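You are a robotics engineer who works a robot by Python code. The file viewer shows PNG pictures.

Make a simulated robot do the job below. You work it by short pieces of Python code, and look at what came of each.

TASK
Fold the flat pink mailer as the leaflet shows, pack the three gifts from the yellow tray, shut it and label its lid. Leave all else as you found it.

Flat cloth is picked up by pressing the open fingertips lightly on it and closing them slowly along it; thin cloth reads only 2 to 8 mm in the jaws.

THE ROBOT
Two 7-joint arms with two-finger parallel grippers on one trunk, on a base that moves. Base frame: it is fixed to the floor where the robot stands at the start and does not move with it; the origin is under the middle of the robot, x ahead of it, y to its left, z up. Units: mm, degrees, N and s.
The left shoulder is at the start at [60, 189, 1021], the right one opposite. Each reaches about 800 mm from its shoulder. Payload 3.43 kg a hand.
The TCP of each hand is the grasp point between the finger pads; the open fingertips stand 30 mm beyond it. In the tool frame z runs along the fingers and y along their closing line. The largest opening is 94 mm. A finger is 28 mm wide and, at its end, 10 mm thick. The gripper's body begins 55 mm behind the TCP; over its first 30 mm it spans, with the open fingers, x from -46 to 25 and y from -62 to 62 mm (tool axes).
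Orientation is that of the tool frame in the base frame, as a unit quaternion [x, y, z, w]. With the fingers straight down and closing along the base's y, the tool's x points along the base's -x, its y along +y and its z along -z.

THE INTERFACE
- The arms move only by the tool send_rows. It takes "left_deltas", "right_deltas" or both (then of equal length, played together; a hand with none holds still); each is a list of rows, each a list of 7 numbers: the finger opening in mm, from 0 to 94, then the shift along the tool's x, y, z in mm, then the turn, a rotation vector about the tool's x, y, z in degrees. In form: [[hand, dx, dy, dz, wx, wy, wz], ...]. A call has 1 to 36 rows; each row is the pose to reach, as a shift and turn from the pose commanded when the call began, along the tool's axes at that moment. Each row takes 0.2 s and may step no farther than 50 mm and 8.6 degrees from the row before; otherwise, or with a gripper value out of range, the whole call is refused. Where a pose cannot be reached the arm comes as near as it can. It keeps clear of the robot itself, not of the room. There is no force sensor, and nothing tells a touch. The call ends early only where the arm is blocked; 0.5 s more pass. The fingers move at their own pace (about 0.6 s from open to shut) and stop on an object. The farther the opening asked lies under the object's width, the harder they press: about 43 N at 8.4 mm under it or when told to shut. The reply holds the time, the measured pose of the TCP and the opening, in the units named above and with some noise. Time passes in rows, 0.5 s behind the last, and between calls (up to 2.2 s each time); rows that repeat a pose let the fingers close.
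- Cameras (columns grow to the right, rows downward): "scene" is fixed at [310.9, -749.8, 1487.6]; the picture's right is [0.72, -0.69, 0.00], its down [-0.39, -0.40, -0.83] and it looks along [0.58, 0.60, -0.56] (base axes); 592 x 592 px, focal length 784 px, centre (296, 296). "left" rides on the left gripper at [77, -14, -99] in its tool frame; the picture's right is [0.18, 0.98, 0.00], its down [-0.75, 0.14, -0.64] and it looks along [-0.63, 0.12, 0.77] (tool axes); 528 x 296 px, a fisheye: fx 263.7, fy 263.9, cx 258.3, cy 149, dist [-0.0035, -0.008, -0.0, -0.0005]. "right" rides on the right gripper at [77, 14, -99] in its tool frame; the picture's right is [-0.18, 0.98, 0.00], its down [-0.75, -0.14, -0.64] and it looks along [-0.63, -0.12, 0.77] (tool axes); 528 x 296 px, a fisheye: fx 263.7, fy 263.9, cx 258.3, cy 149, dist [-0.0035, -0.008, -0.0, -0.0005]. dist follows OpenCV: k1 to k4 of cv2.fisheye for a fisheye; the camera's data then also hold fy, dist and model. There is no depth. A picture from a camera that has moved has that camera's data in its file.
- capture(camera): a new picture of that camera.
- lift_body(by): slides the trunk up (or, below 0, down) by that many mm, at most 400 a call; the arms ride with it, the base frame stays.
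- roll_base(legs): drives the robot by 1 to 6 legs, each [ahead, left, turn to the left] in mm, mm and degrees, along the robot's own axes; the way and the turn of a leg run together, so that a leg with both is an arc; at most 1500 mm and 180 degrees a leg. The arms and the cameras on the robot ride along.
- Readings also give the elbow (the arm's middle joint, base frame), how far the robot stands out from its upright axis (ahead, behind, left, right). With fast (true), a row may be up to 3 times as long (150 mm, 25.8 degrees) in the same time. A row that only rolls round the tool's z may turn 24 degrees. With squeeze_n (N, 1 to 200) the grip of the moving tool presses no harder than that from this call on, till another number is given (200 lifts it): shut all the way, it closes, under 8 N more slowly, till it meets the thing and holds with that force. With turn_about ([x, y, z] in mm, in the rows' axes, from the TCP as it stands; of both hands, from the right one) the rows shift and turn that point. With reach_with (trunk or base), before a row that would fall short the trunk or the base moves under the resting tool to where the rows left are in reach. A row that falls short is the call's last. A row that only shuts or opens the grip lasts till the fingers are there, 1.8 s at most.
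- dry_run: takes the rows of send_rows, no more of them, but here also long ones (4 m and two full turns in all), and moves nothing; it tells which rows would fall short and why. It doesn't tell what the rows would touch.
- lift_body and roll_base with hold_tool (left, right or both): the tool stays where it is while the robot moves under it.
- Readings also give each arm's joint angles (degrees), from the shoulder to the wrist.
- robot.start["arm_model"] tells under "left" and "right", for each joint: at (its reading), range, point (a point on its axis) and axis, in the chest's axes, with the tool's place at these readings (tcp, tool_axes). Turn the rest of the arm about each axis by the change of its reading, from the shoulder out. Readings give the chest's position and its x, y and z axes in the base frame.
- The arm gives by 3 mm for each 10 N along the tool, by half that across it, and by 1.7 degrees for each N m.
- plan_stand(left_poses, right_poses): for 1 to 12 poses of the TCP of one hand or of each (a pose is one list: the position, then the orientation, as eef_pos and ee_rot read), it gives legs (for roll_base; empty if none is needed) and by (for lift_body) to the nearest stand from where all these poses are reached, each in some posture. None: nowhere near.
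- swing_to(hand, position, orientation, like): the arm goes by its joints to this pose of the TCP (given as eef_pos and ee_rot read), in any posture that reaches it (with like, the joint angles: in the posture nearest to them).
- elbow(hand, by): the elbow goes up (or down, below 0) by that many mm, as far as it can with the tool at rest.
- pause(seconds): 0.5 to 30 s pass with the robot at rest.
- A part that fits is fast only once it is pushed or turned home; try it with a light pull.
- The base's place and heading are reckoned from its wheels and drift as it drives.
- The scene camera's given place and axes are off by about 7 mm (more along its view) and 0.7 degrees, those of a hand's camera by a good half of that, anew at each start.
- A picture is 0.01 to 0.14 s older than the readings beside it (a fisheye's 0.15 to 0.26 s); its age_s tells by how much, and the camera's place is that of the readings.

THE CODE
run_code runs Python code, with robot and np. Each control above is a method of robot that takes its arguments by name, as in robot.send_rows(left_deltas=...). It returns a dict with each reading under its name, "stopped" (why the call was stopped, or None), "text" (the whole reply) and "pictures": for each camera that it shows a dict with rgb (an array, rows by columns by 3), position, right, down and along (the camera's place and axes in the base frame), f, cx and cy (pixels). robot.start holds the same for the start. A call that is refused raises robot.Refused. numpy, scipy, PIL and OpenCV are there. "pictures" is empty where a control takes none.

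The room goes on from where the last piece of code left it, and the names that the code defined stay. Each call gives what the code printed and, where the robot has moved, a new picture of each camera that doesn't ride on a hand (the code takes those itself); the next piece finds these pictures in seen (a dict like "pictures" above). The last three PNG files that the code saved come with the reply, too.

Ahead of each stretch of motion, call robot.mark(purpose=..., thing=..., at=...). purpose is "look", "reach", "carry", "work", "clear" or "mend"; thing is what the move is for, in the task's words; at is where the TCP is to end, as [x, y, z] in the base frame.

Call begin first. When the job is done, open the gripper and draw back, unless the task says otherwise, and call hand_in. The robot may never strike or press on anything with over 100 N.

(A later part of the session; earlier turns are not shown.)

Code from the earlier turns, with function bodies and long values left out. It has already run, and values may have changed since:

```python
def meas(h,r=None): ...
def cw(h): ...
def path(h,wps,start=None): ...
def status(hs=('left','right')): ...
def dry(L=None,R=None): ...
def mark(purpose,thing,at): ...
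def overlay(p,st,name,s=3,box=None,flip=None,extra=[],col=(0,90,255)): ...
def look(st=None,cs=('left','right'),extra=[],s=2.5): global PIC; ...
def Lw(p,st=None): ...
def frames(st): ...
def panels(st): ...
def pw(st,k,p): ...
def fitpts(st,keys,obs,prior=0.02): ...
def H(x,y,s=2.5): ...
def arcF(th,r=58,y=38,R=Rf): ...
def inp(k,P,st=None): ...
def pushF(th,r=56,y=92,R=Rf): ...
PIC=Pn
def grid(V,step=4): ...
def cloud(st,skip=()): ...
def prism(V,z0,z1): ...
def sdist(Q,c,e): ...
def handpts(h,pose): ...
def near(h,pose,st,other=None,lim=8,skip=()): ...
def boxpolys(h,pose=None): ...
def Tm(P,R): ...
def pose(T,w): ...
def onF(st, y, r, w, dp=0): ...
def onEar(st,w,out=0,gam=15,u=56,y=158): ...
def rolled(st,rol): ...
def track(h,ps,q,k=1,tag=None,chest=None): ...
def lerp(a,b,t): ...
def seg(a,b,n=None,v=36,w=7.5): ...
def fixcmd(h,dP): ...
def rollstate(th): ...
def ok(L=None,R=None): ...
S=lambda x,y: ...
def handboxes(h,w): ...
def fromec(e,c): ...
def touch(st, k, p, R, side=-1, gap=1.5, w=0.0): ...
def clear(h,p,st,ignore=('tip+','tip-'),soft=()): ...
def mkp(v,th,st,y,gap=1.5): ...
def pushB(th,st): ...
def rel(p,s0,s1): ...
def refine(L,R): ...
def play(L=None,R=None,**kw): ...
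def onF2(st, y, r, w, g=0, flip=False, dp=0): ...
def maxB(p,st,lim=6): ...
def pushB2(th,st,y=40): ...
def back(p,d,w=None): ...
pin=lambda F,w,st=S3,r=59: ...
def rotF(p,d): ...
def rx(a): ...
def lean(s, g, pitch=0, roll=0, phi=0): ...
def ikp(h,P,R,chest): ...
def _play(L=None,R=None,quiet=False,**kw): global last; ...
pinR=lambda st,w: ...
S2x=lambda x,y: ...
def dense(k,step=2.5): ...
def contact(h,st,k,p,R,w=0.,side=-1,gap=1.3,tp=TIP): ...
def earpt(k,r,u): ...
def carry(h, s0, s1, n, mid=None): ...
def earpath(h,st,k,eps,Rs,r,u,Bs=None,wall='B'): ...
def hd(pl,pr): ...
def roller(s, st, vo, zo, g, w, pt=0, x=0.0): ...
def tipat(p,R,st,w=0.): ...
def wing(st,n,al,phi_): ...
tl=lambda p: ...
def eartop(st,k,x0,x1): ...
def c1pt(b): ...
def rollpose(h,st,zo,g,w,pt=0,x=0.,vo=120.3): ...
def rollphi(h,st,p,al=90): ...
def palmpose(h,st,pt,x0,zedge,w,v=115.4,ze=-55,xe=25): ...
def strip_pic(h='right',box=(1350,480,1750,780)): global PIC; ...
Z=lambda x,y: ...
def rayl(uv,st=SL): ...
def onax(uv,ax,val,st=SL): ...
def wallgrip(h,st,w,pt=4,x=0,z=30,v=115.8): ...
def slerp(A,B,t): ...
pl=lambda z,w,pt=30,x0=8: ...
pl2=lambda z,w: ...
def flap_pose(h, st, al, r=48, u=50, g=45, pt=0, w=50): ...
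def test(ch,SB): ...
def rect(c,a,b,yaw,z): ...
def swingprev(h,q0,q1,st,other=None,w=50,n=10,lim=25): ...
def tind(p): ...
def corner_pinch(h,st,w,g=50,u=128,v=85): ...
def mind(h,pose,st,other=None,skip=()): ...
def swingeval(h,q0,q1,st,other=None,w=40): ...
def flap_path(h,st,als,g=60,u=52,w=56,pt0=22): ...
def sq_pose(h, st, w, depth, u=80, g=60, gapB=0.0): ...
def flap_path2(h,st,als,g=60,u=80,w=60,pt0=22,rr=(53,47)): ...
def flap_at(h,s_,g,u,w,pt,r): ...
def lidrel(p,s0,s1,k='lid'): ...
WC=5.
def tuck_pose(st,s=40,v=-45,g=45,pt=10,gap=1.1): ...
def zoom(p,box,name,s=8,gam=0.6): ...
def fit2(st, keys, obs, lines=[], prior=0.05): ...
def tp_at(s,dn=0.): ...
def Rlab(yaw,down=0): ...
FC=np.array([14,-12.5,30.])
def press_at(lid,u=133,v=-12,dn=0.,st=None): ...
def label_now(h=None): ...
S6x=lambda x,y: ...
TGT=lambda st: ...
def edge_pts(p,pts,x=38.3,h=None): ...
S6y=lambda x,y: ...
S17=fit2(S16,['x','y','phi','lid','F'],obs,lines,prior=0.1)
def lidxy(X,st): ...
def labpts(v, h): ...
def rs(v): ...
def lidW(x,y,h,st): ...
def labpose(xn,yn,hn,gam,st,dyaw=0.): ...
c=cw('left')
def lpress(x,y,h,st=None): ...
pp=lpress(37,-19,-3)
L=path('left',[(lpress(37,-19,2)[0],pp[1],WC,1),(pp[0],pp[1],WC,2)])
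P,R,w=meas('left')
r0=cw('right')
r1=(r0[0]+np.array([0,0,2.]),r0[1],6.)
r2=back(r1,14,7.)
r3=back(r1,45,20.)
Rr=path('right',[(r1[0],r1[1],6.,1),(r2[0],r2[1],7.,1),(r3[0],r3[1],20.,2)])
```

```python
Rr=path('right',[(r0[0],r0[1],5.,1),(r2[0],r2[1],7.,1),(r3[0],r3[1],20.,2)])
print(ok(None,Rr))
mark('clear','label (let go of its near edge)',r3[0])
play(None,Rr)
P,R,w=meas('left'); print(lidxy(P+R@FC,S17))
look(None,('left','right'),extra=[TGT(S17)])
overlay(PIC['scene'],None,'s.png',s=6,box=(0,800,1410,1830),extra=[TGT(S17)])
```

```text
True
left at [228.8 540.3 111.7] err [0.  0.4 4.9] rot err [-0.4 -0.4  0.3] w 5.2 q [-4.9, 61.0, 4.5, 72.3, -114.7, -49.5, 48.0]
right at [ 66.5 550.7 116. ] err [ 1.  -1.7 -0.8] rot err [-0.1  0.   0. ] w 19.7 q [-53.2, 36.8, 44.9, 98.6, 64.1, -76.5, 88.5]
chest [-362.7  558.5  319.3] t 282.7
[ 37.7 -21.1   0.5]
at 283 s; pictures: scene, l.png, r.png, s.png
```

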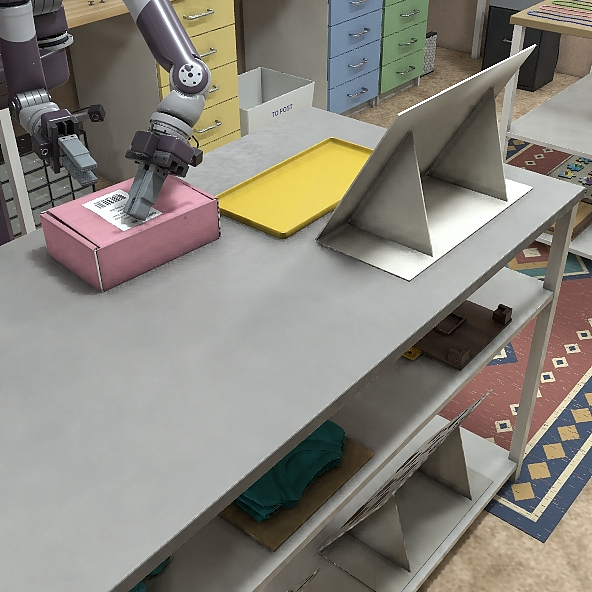

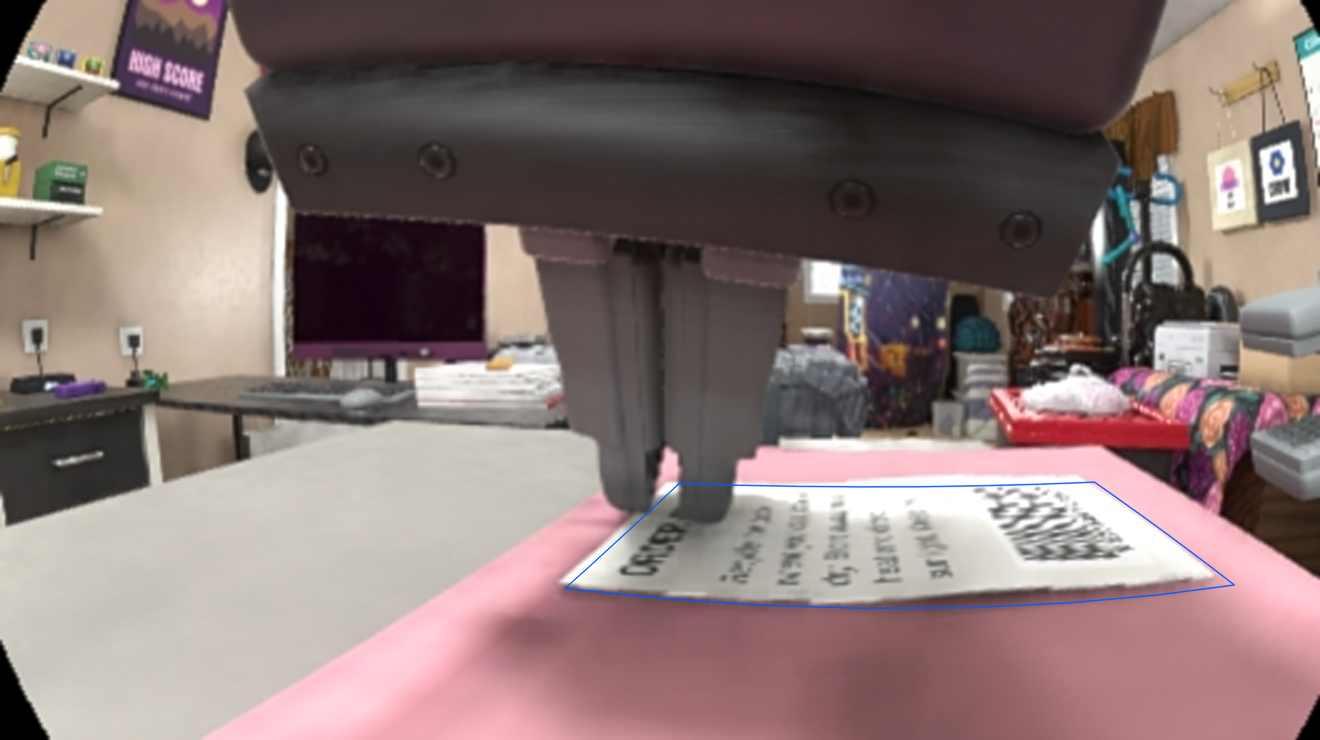

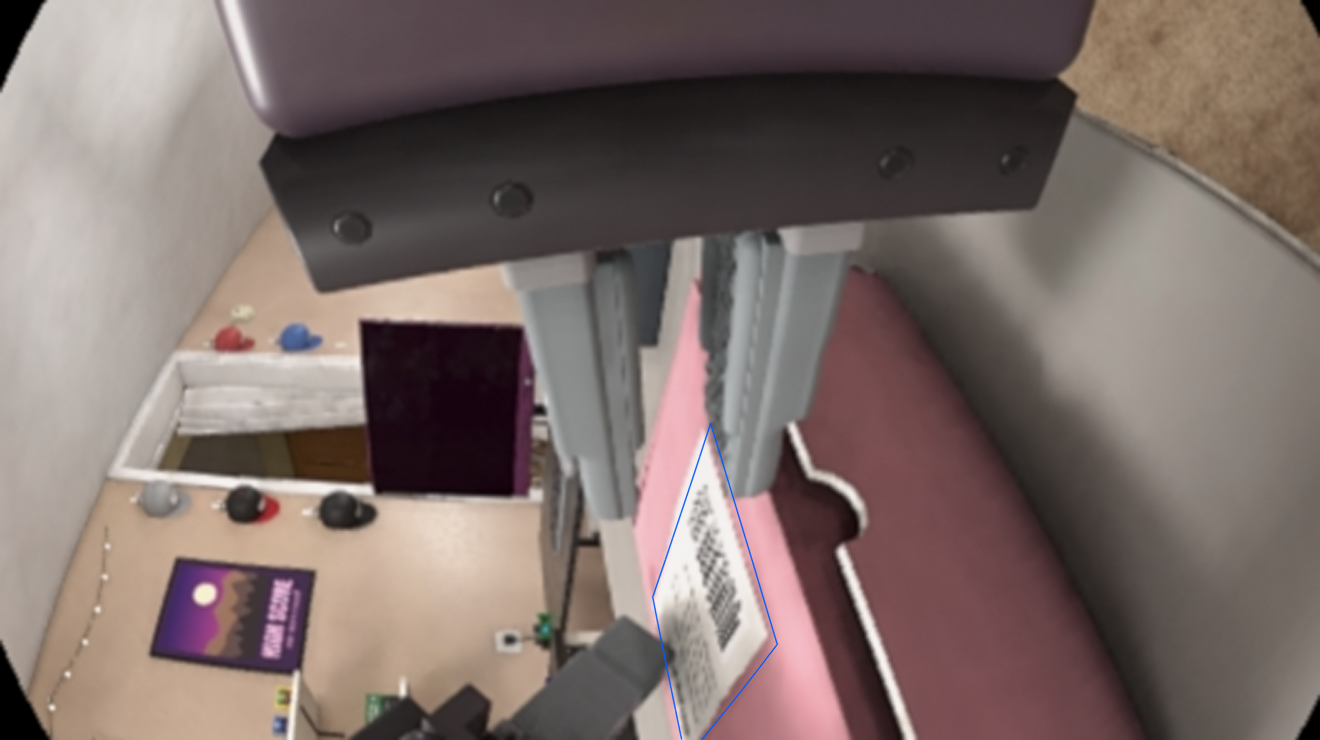

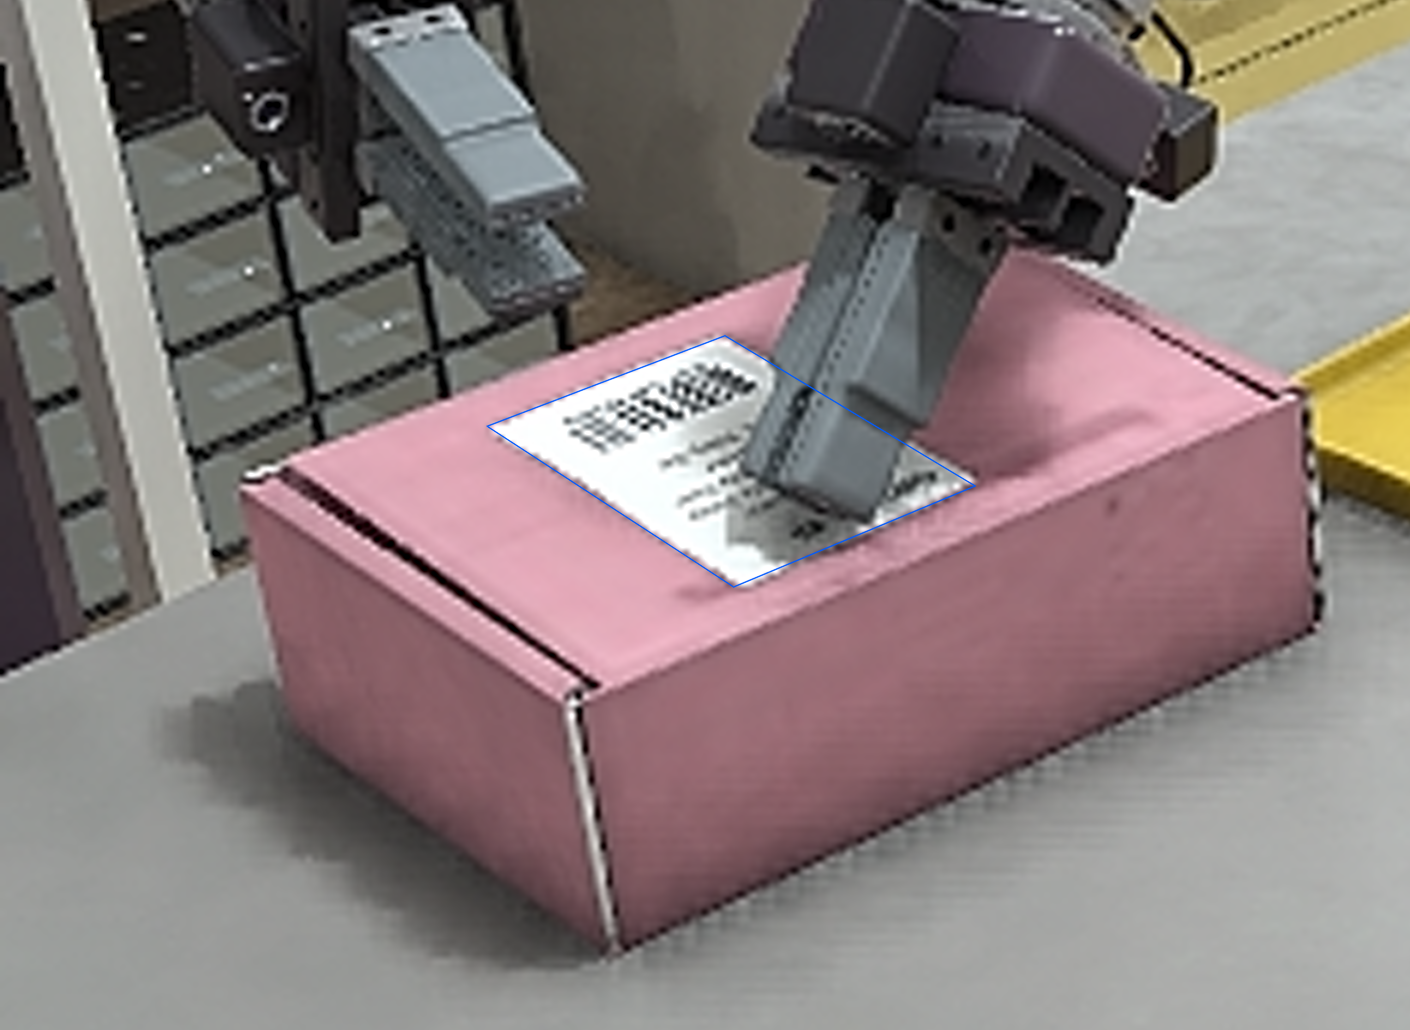

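```python
def hop(x0,x1,hh=-3.5,y=-19):
    a=lpress(x0-4*np.sign(x0-x1),y,8); b=lpress(x1+4*np.sign(x0-x1),y,8); 
    return [(lpress(x0,y,6)[0],c[1],WC,1),(lpress((x0+x1)/2,y,11)[0],c[1],WC,1),(lpress(x1,y,6)[0],c[1],WC,1),(lpress(x1,y,hh)[0],c[1],WC,2)]
L1=path('left',hop(37,0))
L2=path('left',hop(0,-39),start=L1[-1])
print(ok(L1),ok(L1+L2))
for p in L1+L2: print(p[0],near('left',p,None,other=cw('right'),lim=25))
print(lidxy(lpress(-39,-19,-3.5)[0]+c[1]@FC,S17), FC)
```

```text
True True
[229.  539.8 115.8] 
[210.8 541.6 121.3] 
[192.2 543.5 116.9] 
[192.1 543.5 112.1] 
[191.9 543.5 107.4] 
[192.2 543.5 116.9] 
[173.  545.4 122.5] 
[153.4 547.4 118.1] fin-/hand:32 body/hand:28
[153.3 547.4 113.3] fin-/hand:31 body/hand:26
[153.1 547.4 108.6] fin-/hand:31 body/hand:23
[-38.4 -21.3  -5. ] [ 14.  -12.5  30. ]
at 283 s; pictures: scene
```

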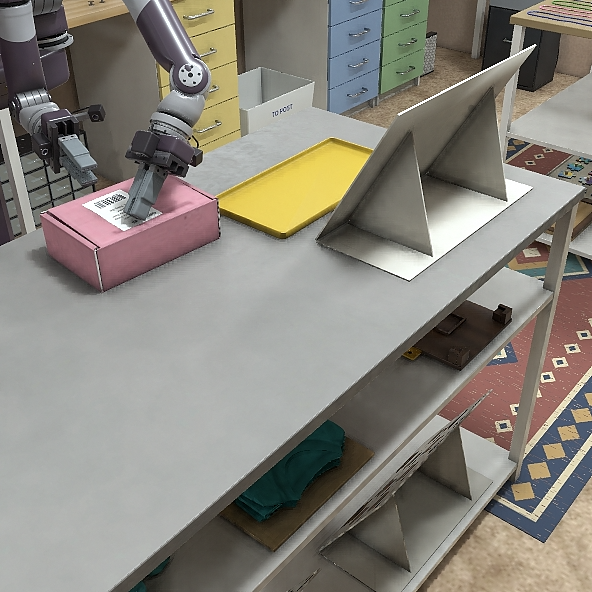

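```python
mark('work','label (press its middle down)',L1[-1][0])
play(L1)
P,R,w=meas('left'); print(lidxy(P+R@FC,S17))
look(None,('left','right'),extra=[TGT(S17)])
overlay(PIC['scene'],None,'s.png',s=6,box=(0,800,1410,1830),extra=[TGT(S17)])
```

```text
left at [191.9 545.6 112.8] err [-0.1  2.1  5.4] rot err [-0.4 -0.4  0.3] w 5.2 q [-4.9, 53.4, 9.4, 82.2, -108.7, -46.9, 39.0]
right at [ 66.1 550.8 116.4] err [ 0.6 -1.6 -0.4] rot err [-0.2 -0.  -0. ] w 19.7 q [-53.2, 36.8, 44.9, 98.5, 64.1, -76.5, 88.4]
chest [-364.1  558.4  320.7] t 284.0
[  0.5 -19.4   0.4]
at 284 s; pictures: scene, l.png, r.png, s.png
```

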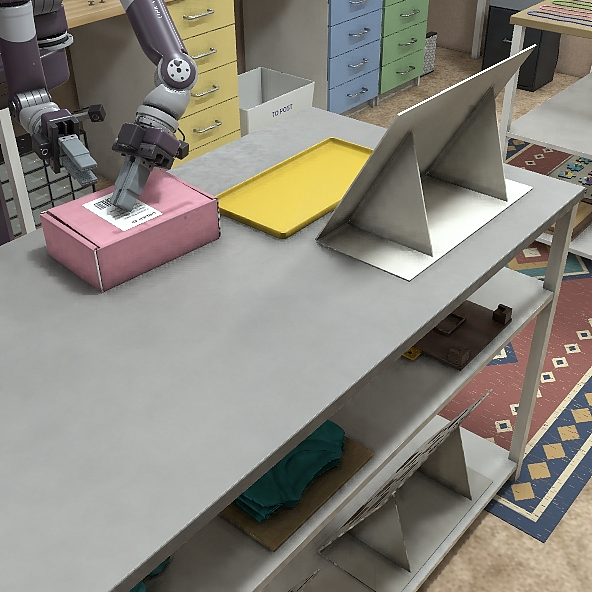

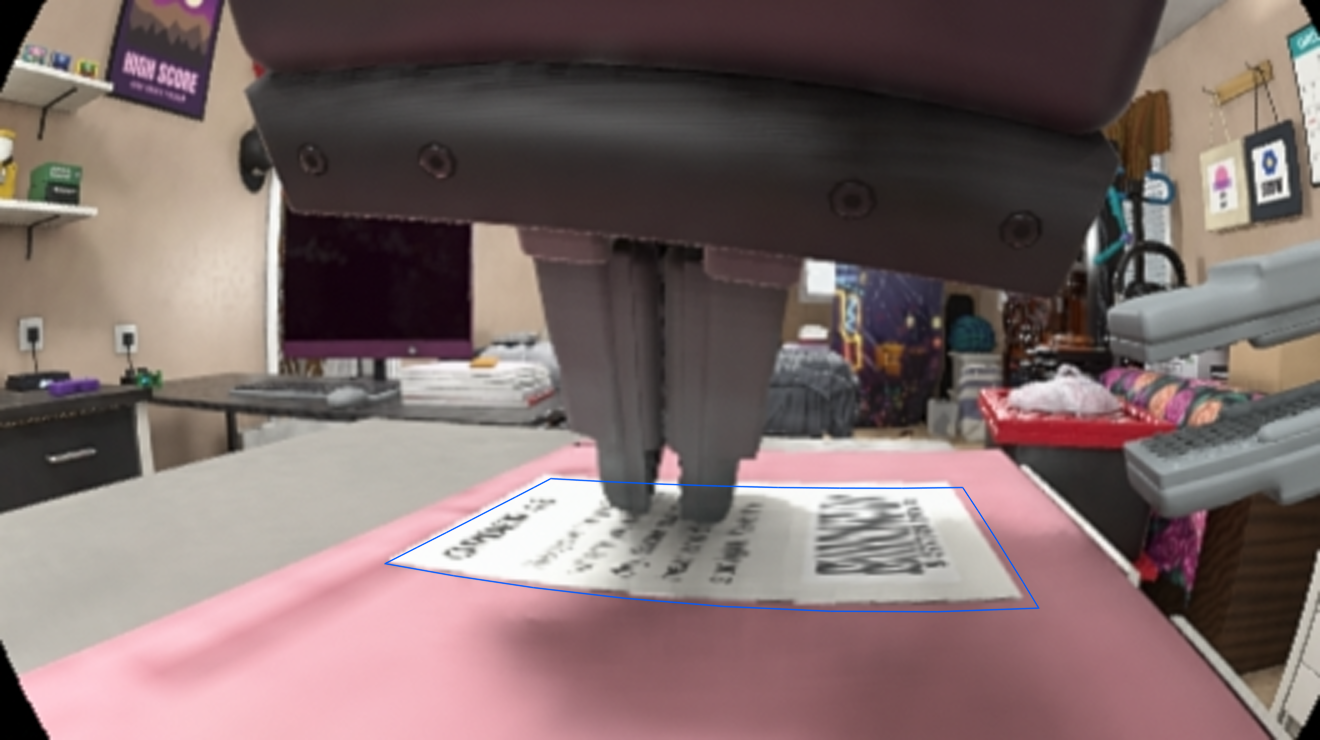

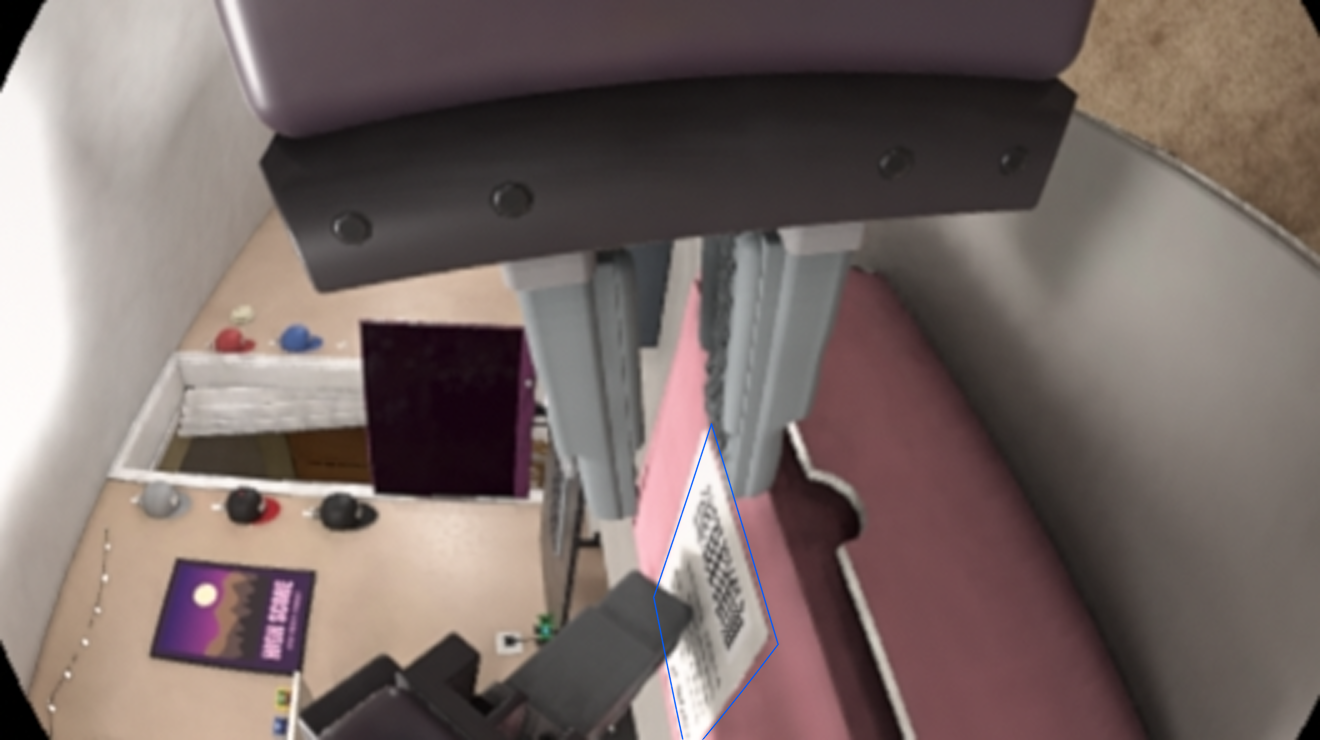

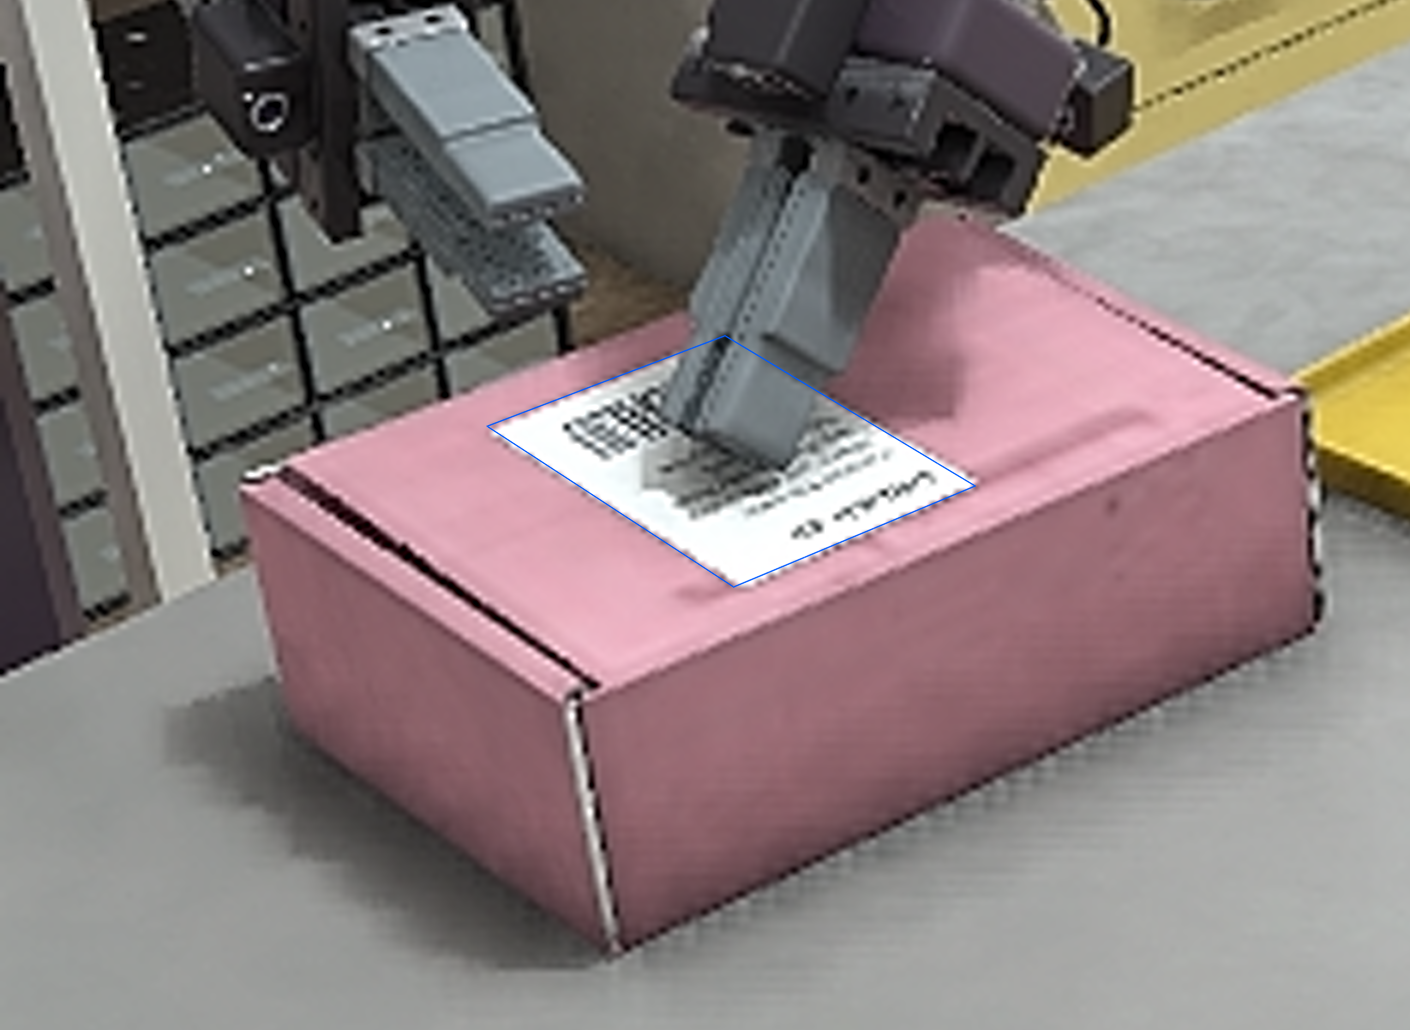

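```python
L2=path('left',hop(0,-39,hh=-5))
print(ok(L2))
mark('work','label (press its near part down)',L2[-1][0])
play(L2)
P,R,w=meas('left'); print(lidxy(P+R@FC,S17))
look(None,('left','right'),extra=[TGT(S17)])
overlay(PIC['scene'],None,'s.png',s=6,box=(0,800,1410,1830),extra=[TGT(S17)])
```

```text
True
left at [151.5 547.  113. ] err [-1.6 -0.4  5.9] rot err [-0.6 -0.3  0.1] w 5.1 q [-5.2, 46.7, 14.2, 90.8, -102.2, -45.1, 30.2]
right at [ 66.2 550.8 116.1] err [ 0.7 -1.6 -0.7] rot err [-0.1 -0.  -0.2] w 19.7 q [-53.1, 37.0, 44.8, 98.4, 64.0, -76.5, 88.4]
chest [-364.6  558.4  320.7] t 285.4
[-39.9 -22.2  -0.5]
at 285 s; pictures: scene, l.png, r.png, s.png
```

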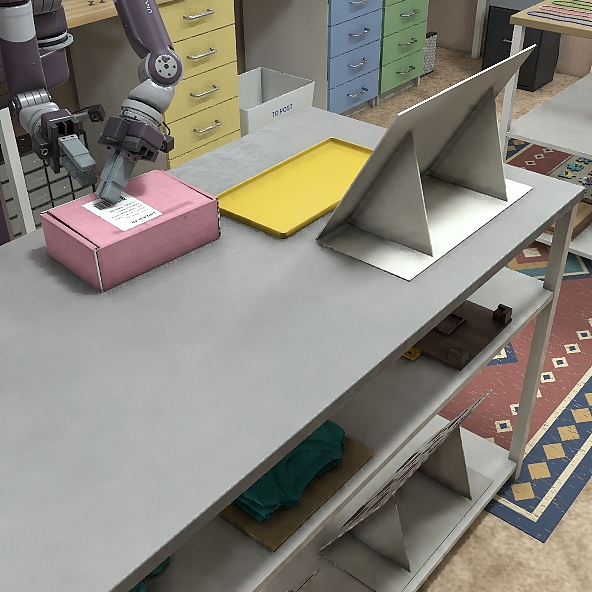

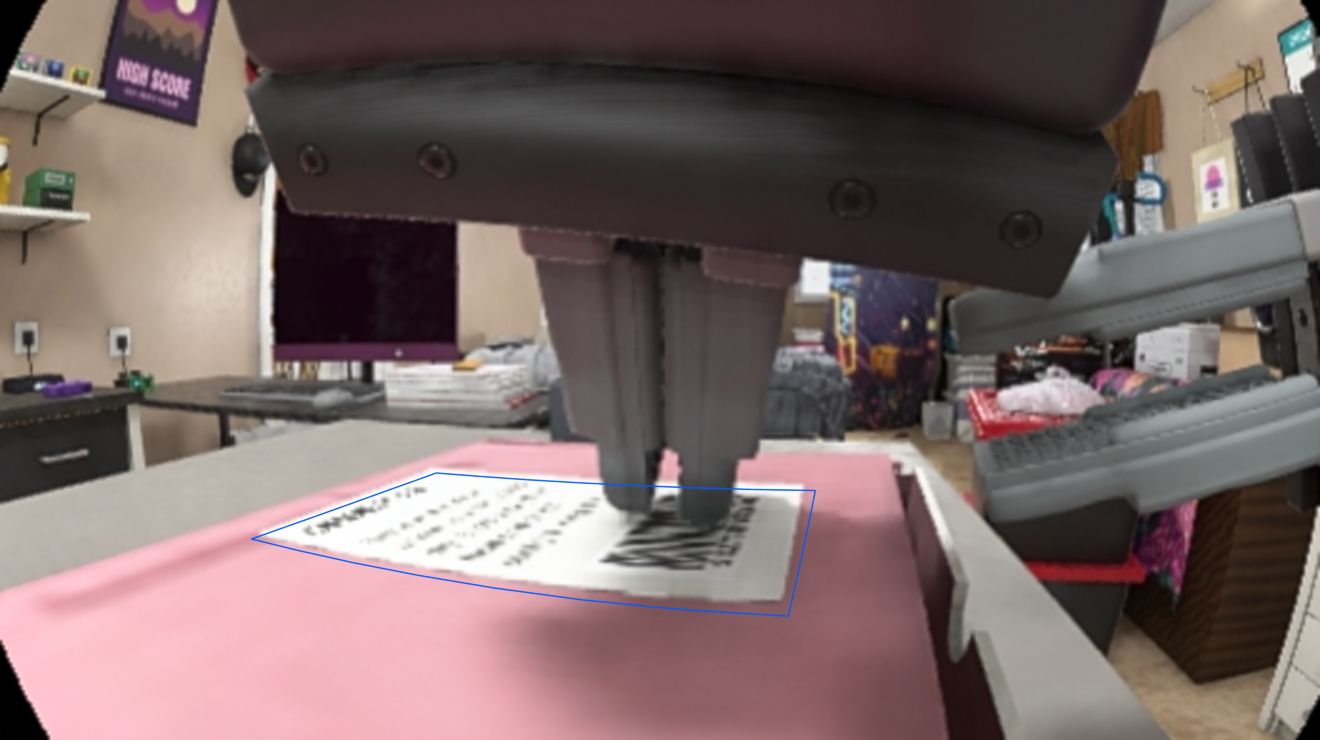

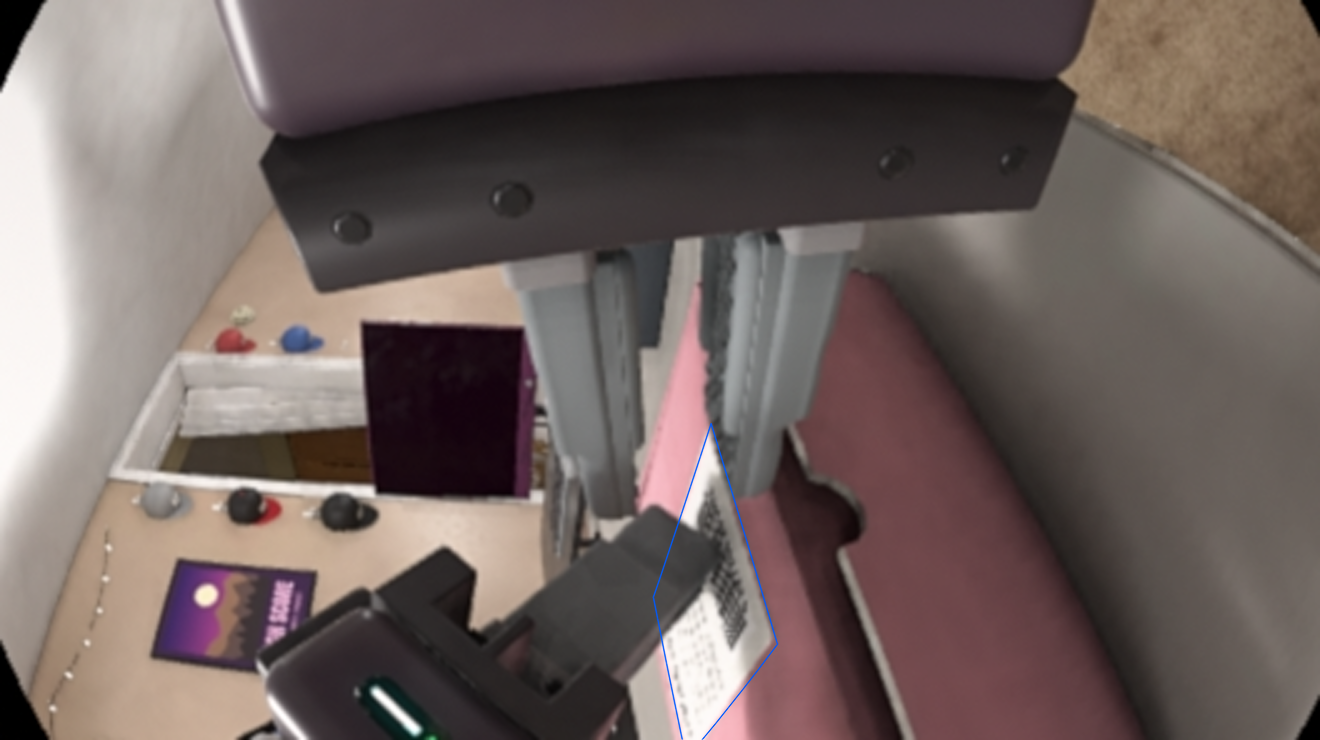

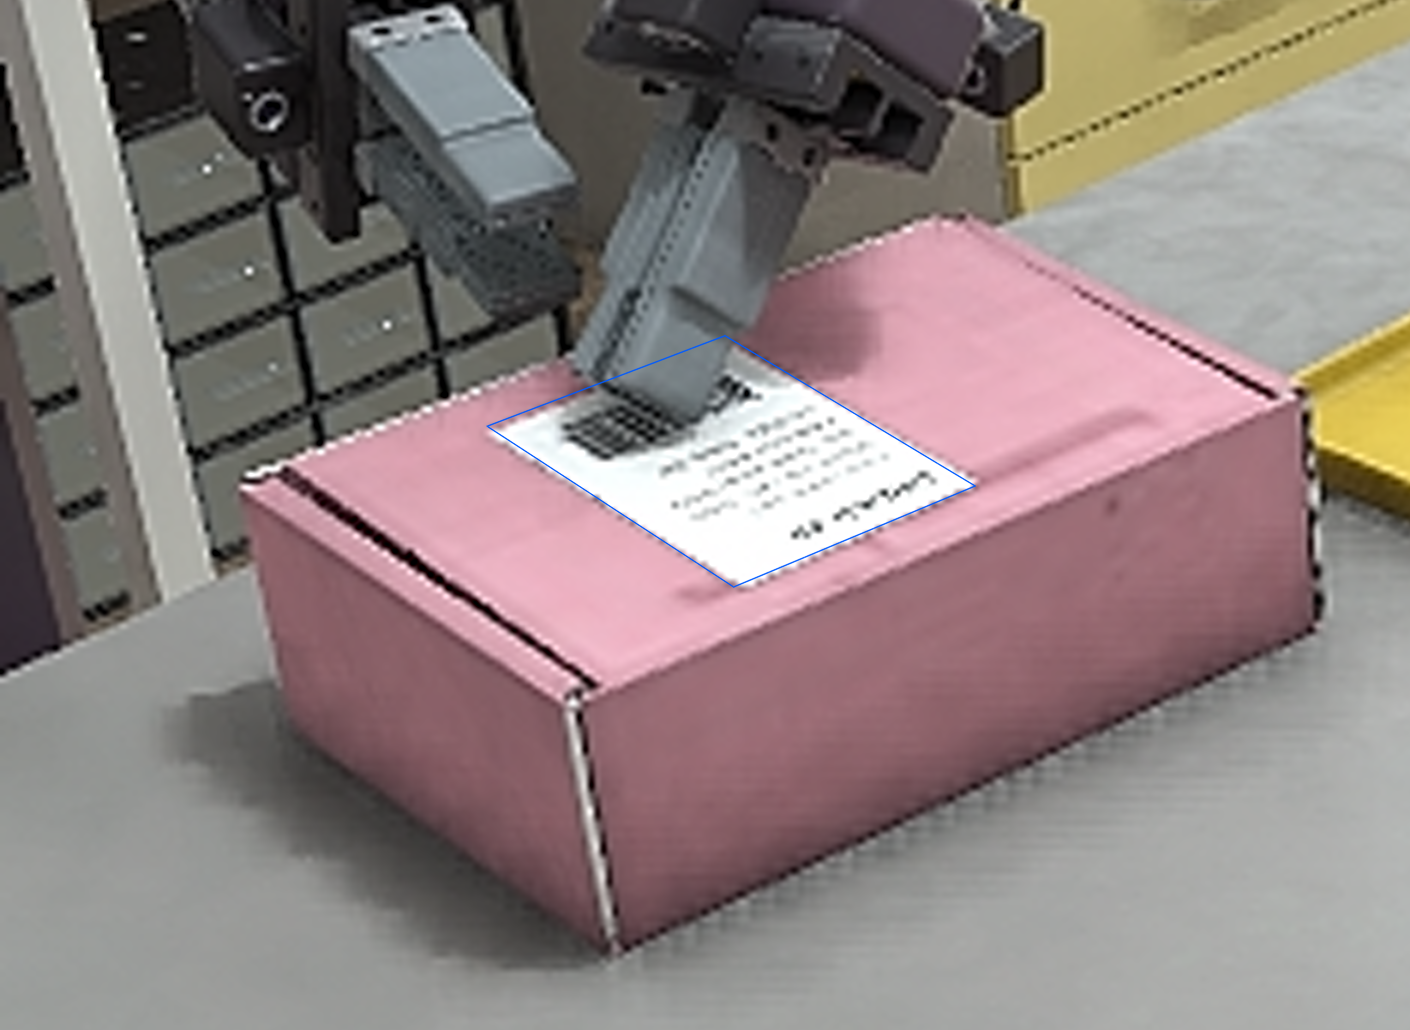

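```python
look(S17,('left','right'),extra=[])
overlay(PIC['scene'],S17,'s.png',s=6,box=(0,800,1410,1830))
import glob
print(sorted(glob.glob('*.png'))[:100])
```

```text
['a.png', 'b.png', 'c.png', 'd.png', 'g.png', 'l.png', 'l2.png', 'left.png', 'o1.png', 'o2.png', 'o3.png', 'r.png', 'r2.png', 'r3.png', 'right.png', 's.png', 's2.png', 'scene.png', 'y.png', 'z.png']
at 285 s; pictures: l.png, r.png, s.png
```

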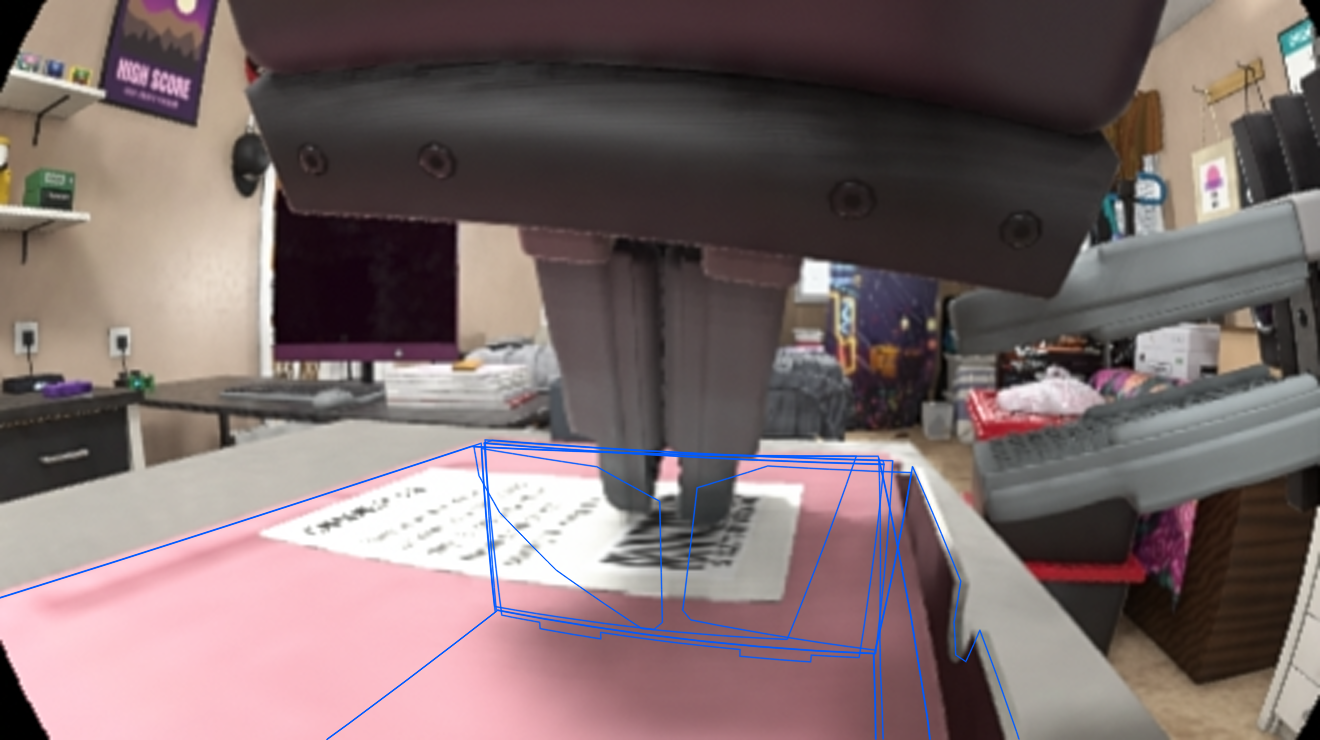

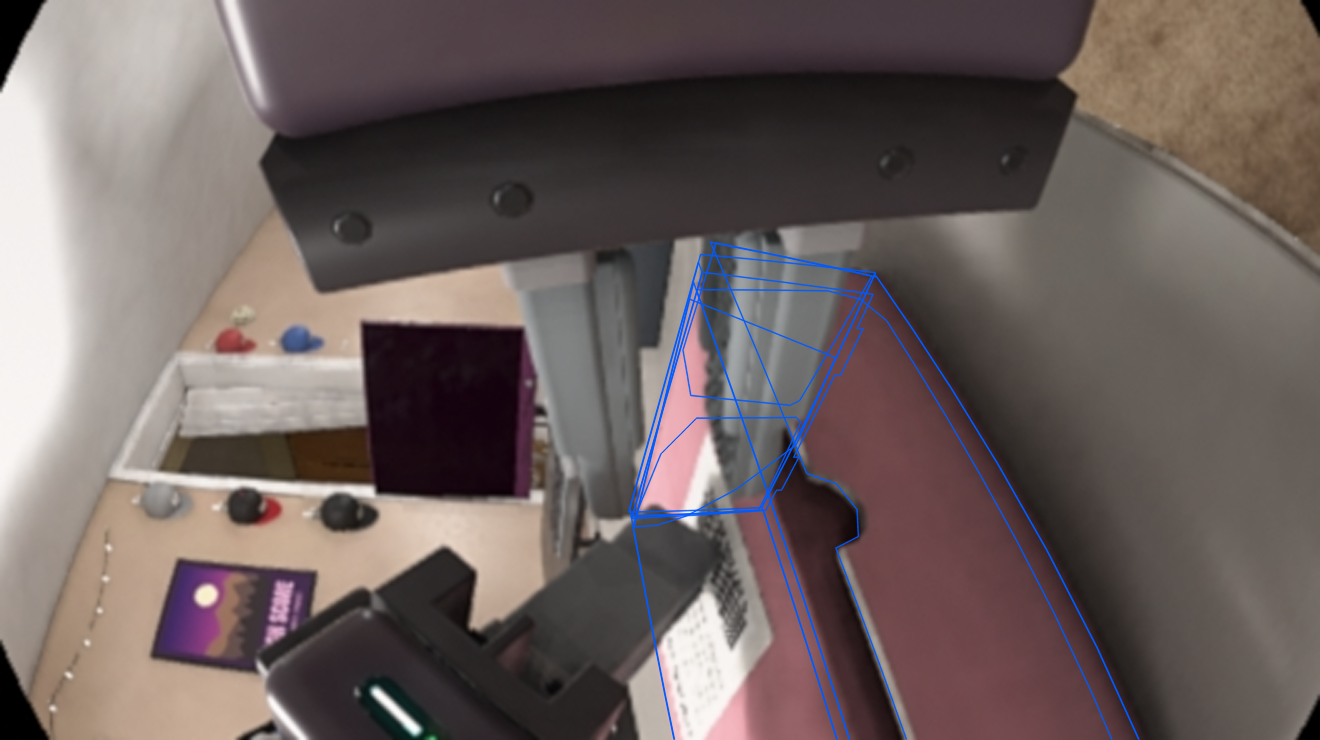

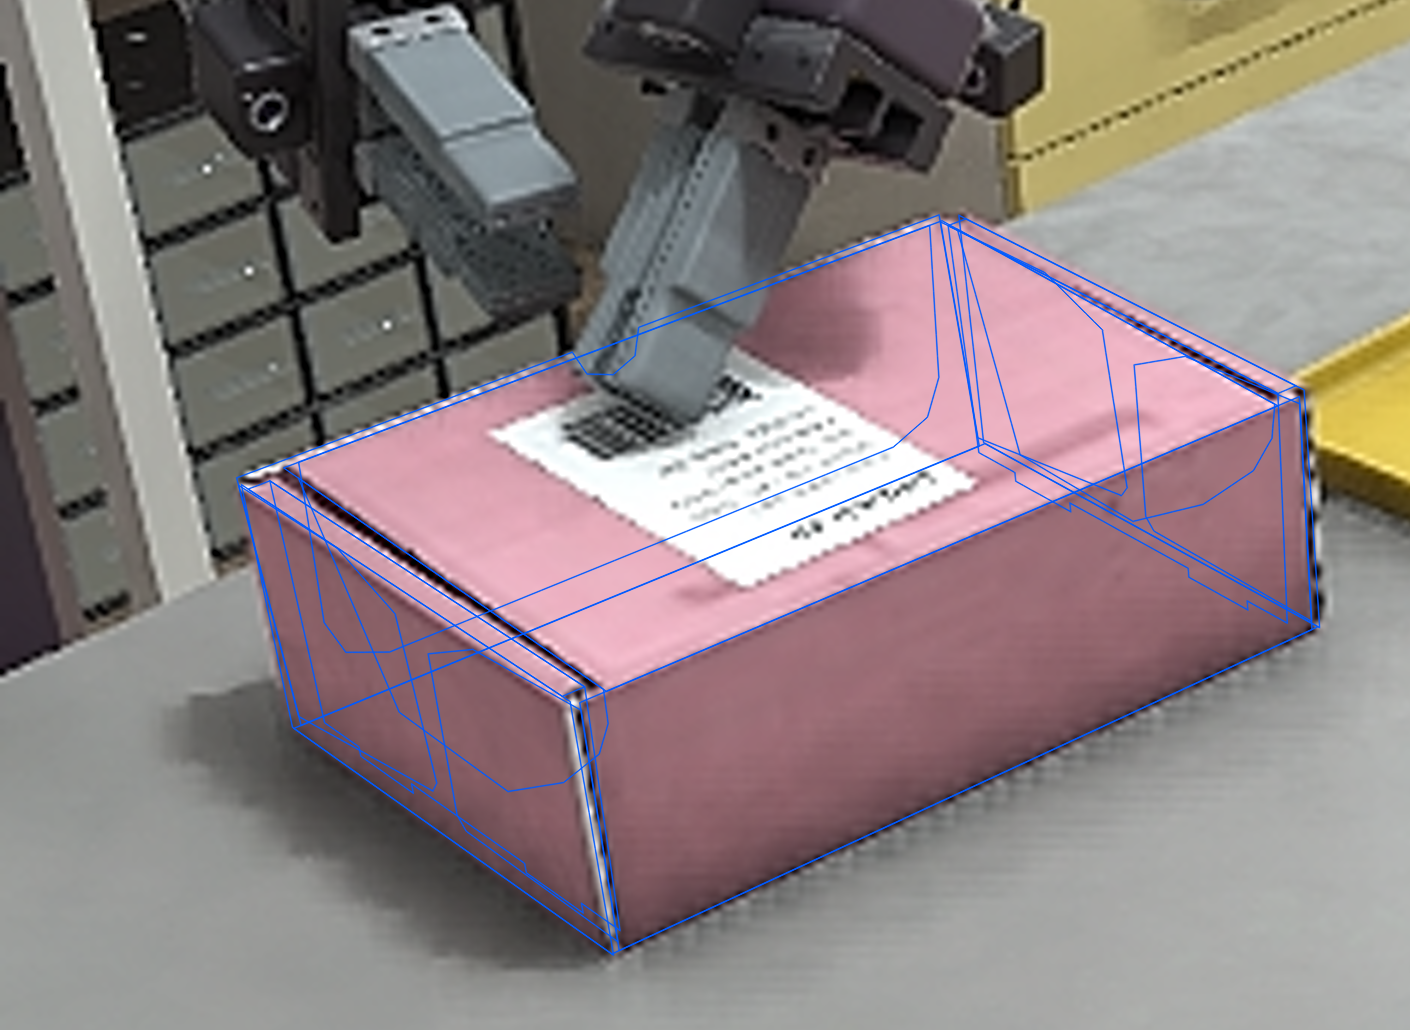

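```python
l0=cw('left'); r0=cw('right')
Lw_=path('left',[(l0[0]+[0,0,20],None,WC,1),(l0[0]+[0,25,55],None,35.,1),(l0[0]+[-8,95,120],None,80.,3)])
Rw_=path('right',[(r0[0]+[-5,-20,12],None,30.,1),(r0[0]+[-20,-110,85],None,80.,4)])
print(len(Lw_),len(Rw_),ok(Lw_,Rw_))
for a,b in zip(Lw_,Rw_): print(a[0],b[0],'|',near('left',a,S17,other=b,lim=12),'|',near('right',b,S17,lim=12))
if not ok(Lw_,Rw_): dry(Lw_,Rw_)
```

```text
5 5 True
[153.1 547.4 127.1] [ 60.5 532.4 128.8] |  | 
[153.1 572.4 162.1] [ 56.7 509.9 147. ] |  | 
[150.4 595.7 183.7] [ 53.  487.4 165.3] |  | 
[147.8 619.1 205.4] [ 49.2 464.9 183.5] |  | 
[145.1 642.4 227.1] [ 45.5 442.4 201.8] |  |
at 285 s; pictures: scene
```

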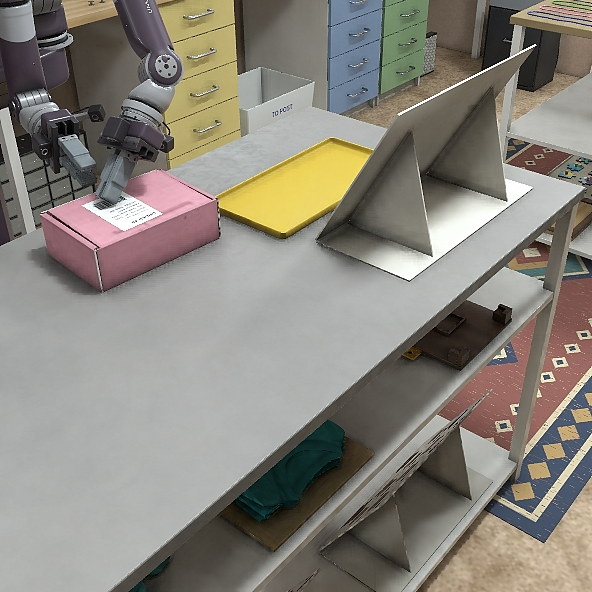

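```python
mark('clear','pink mailer (labelled and shut)',Lw_[-1][0])
play(Lw_,Rw_)
look(None,('left','right'),extra=[])
overlay(PIC['scene'],None,'s.png',s=6,box=(0,800,1410,1830))
```

```text
left at [145.9 642.9 226.2] err [ 0.8  0.5 -0.9] rot err [ 0.1 -0.1  0. ] w 79.9 q [7.6, 31.9, 10.5, 96.5, -121.1, -56.3, 42.4]
right at [ 44.2 440.9 202.4] err [-1.3 -1.5  0.6] rot err [-0.2  0.2  0.1] w 79.6 q [-38.3, 14.4, 47.0, 125.7, 47.9, -81.1, 93.7]
chest [-362.2  557.6  323.1] t 287.6
at 288 s; pictures: scene, l.png, r.png, s.png
```

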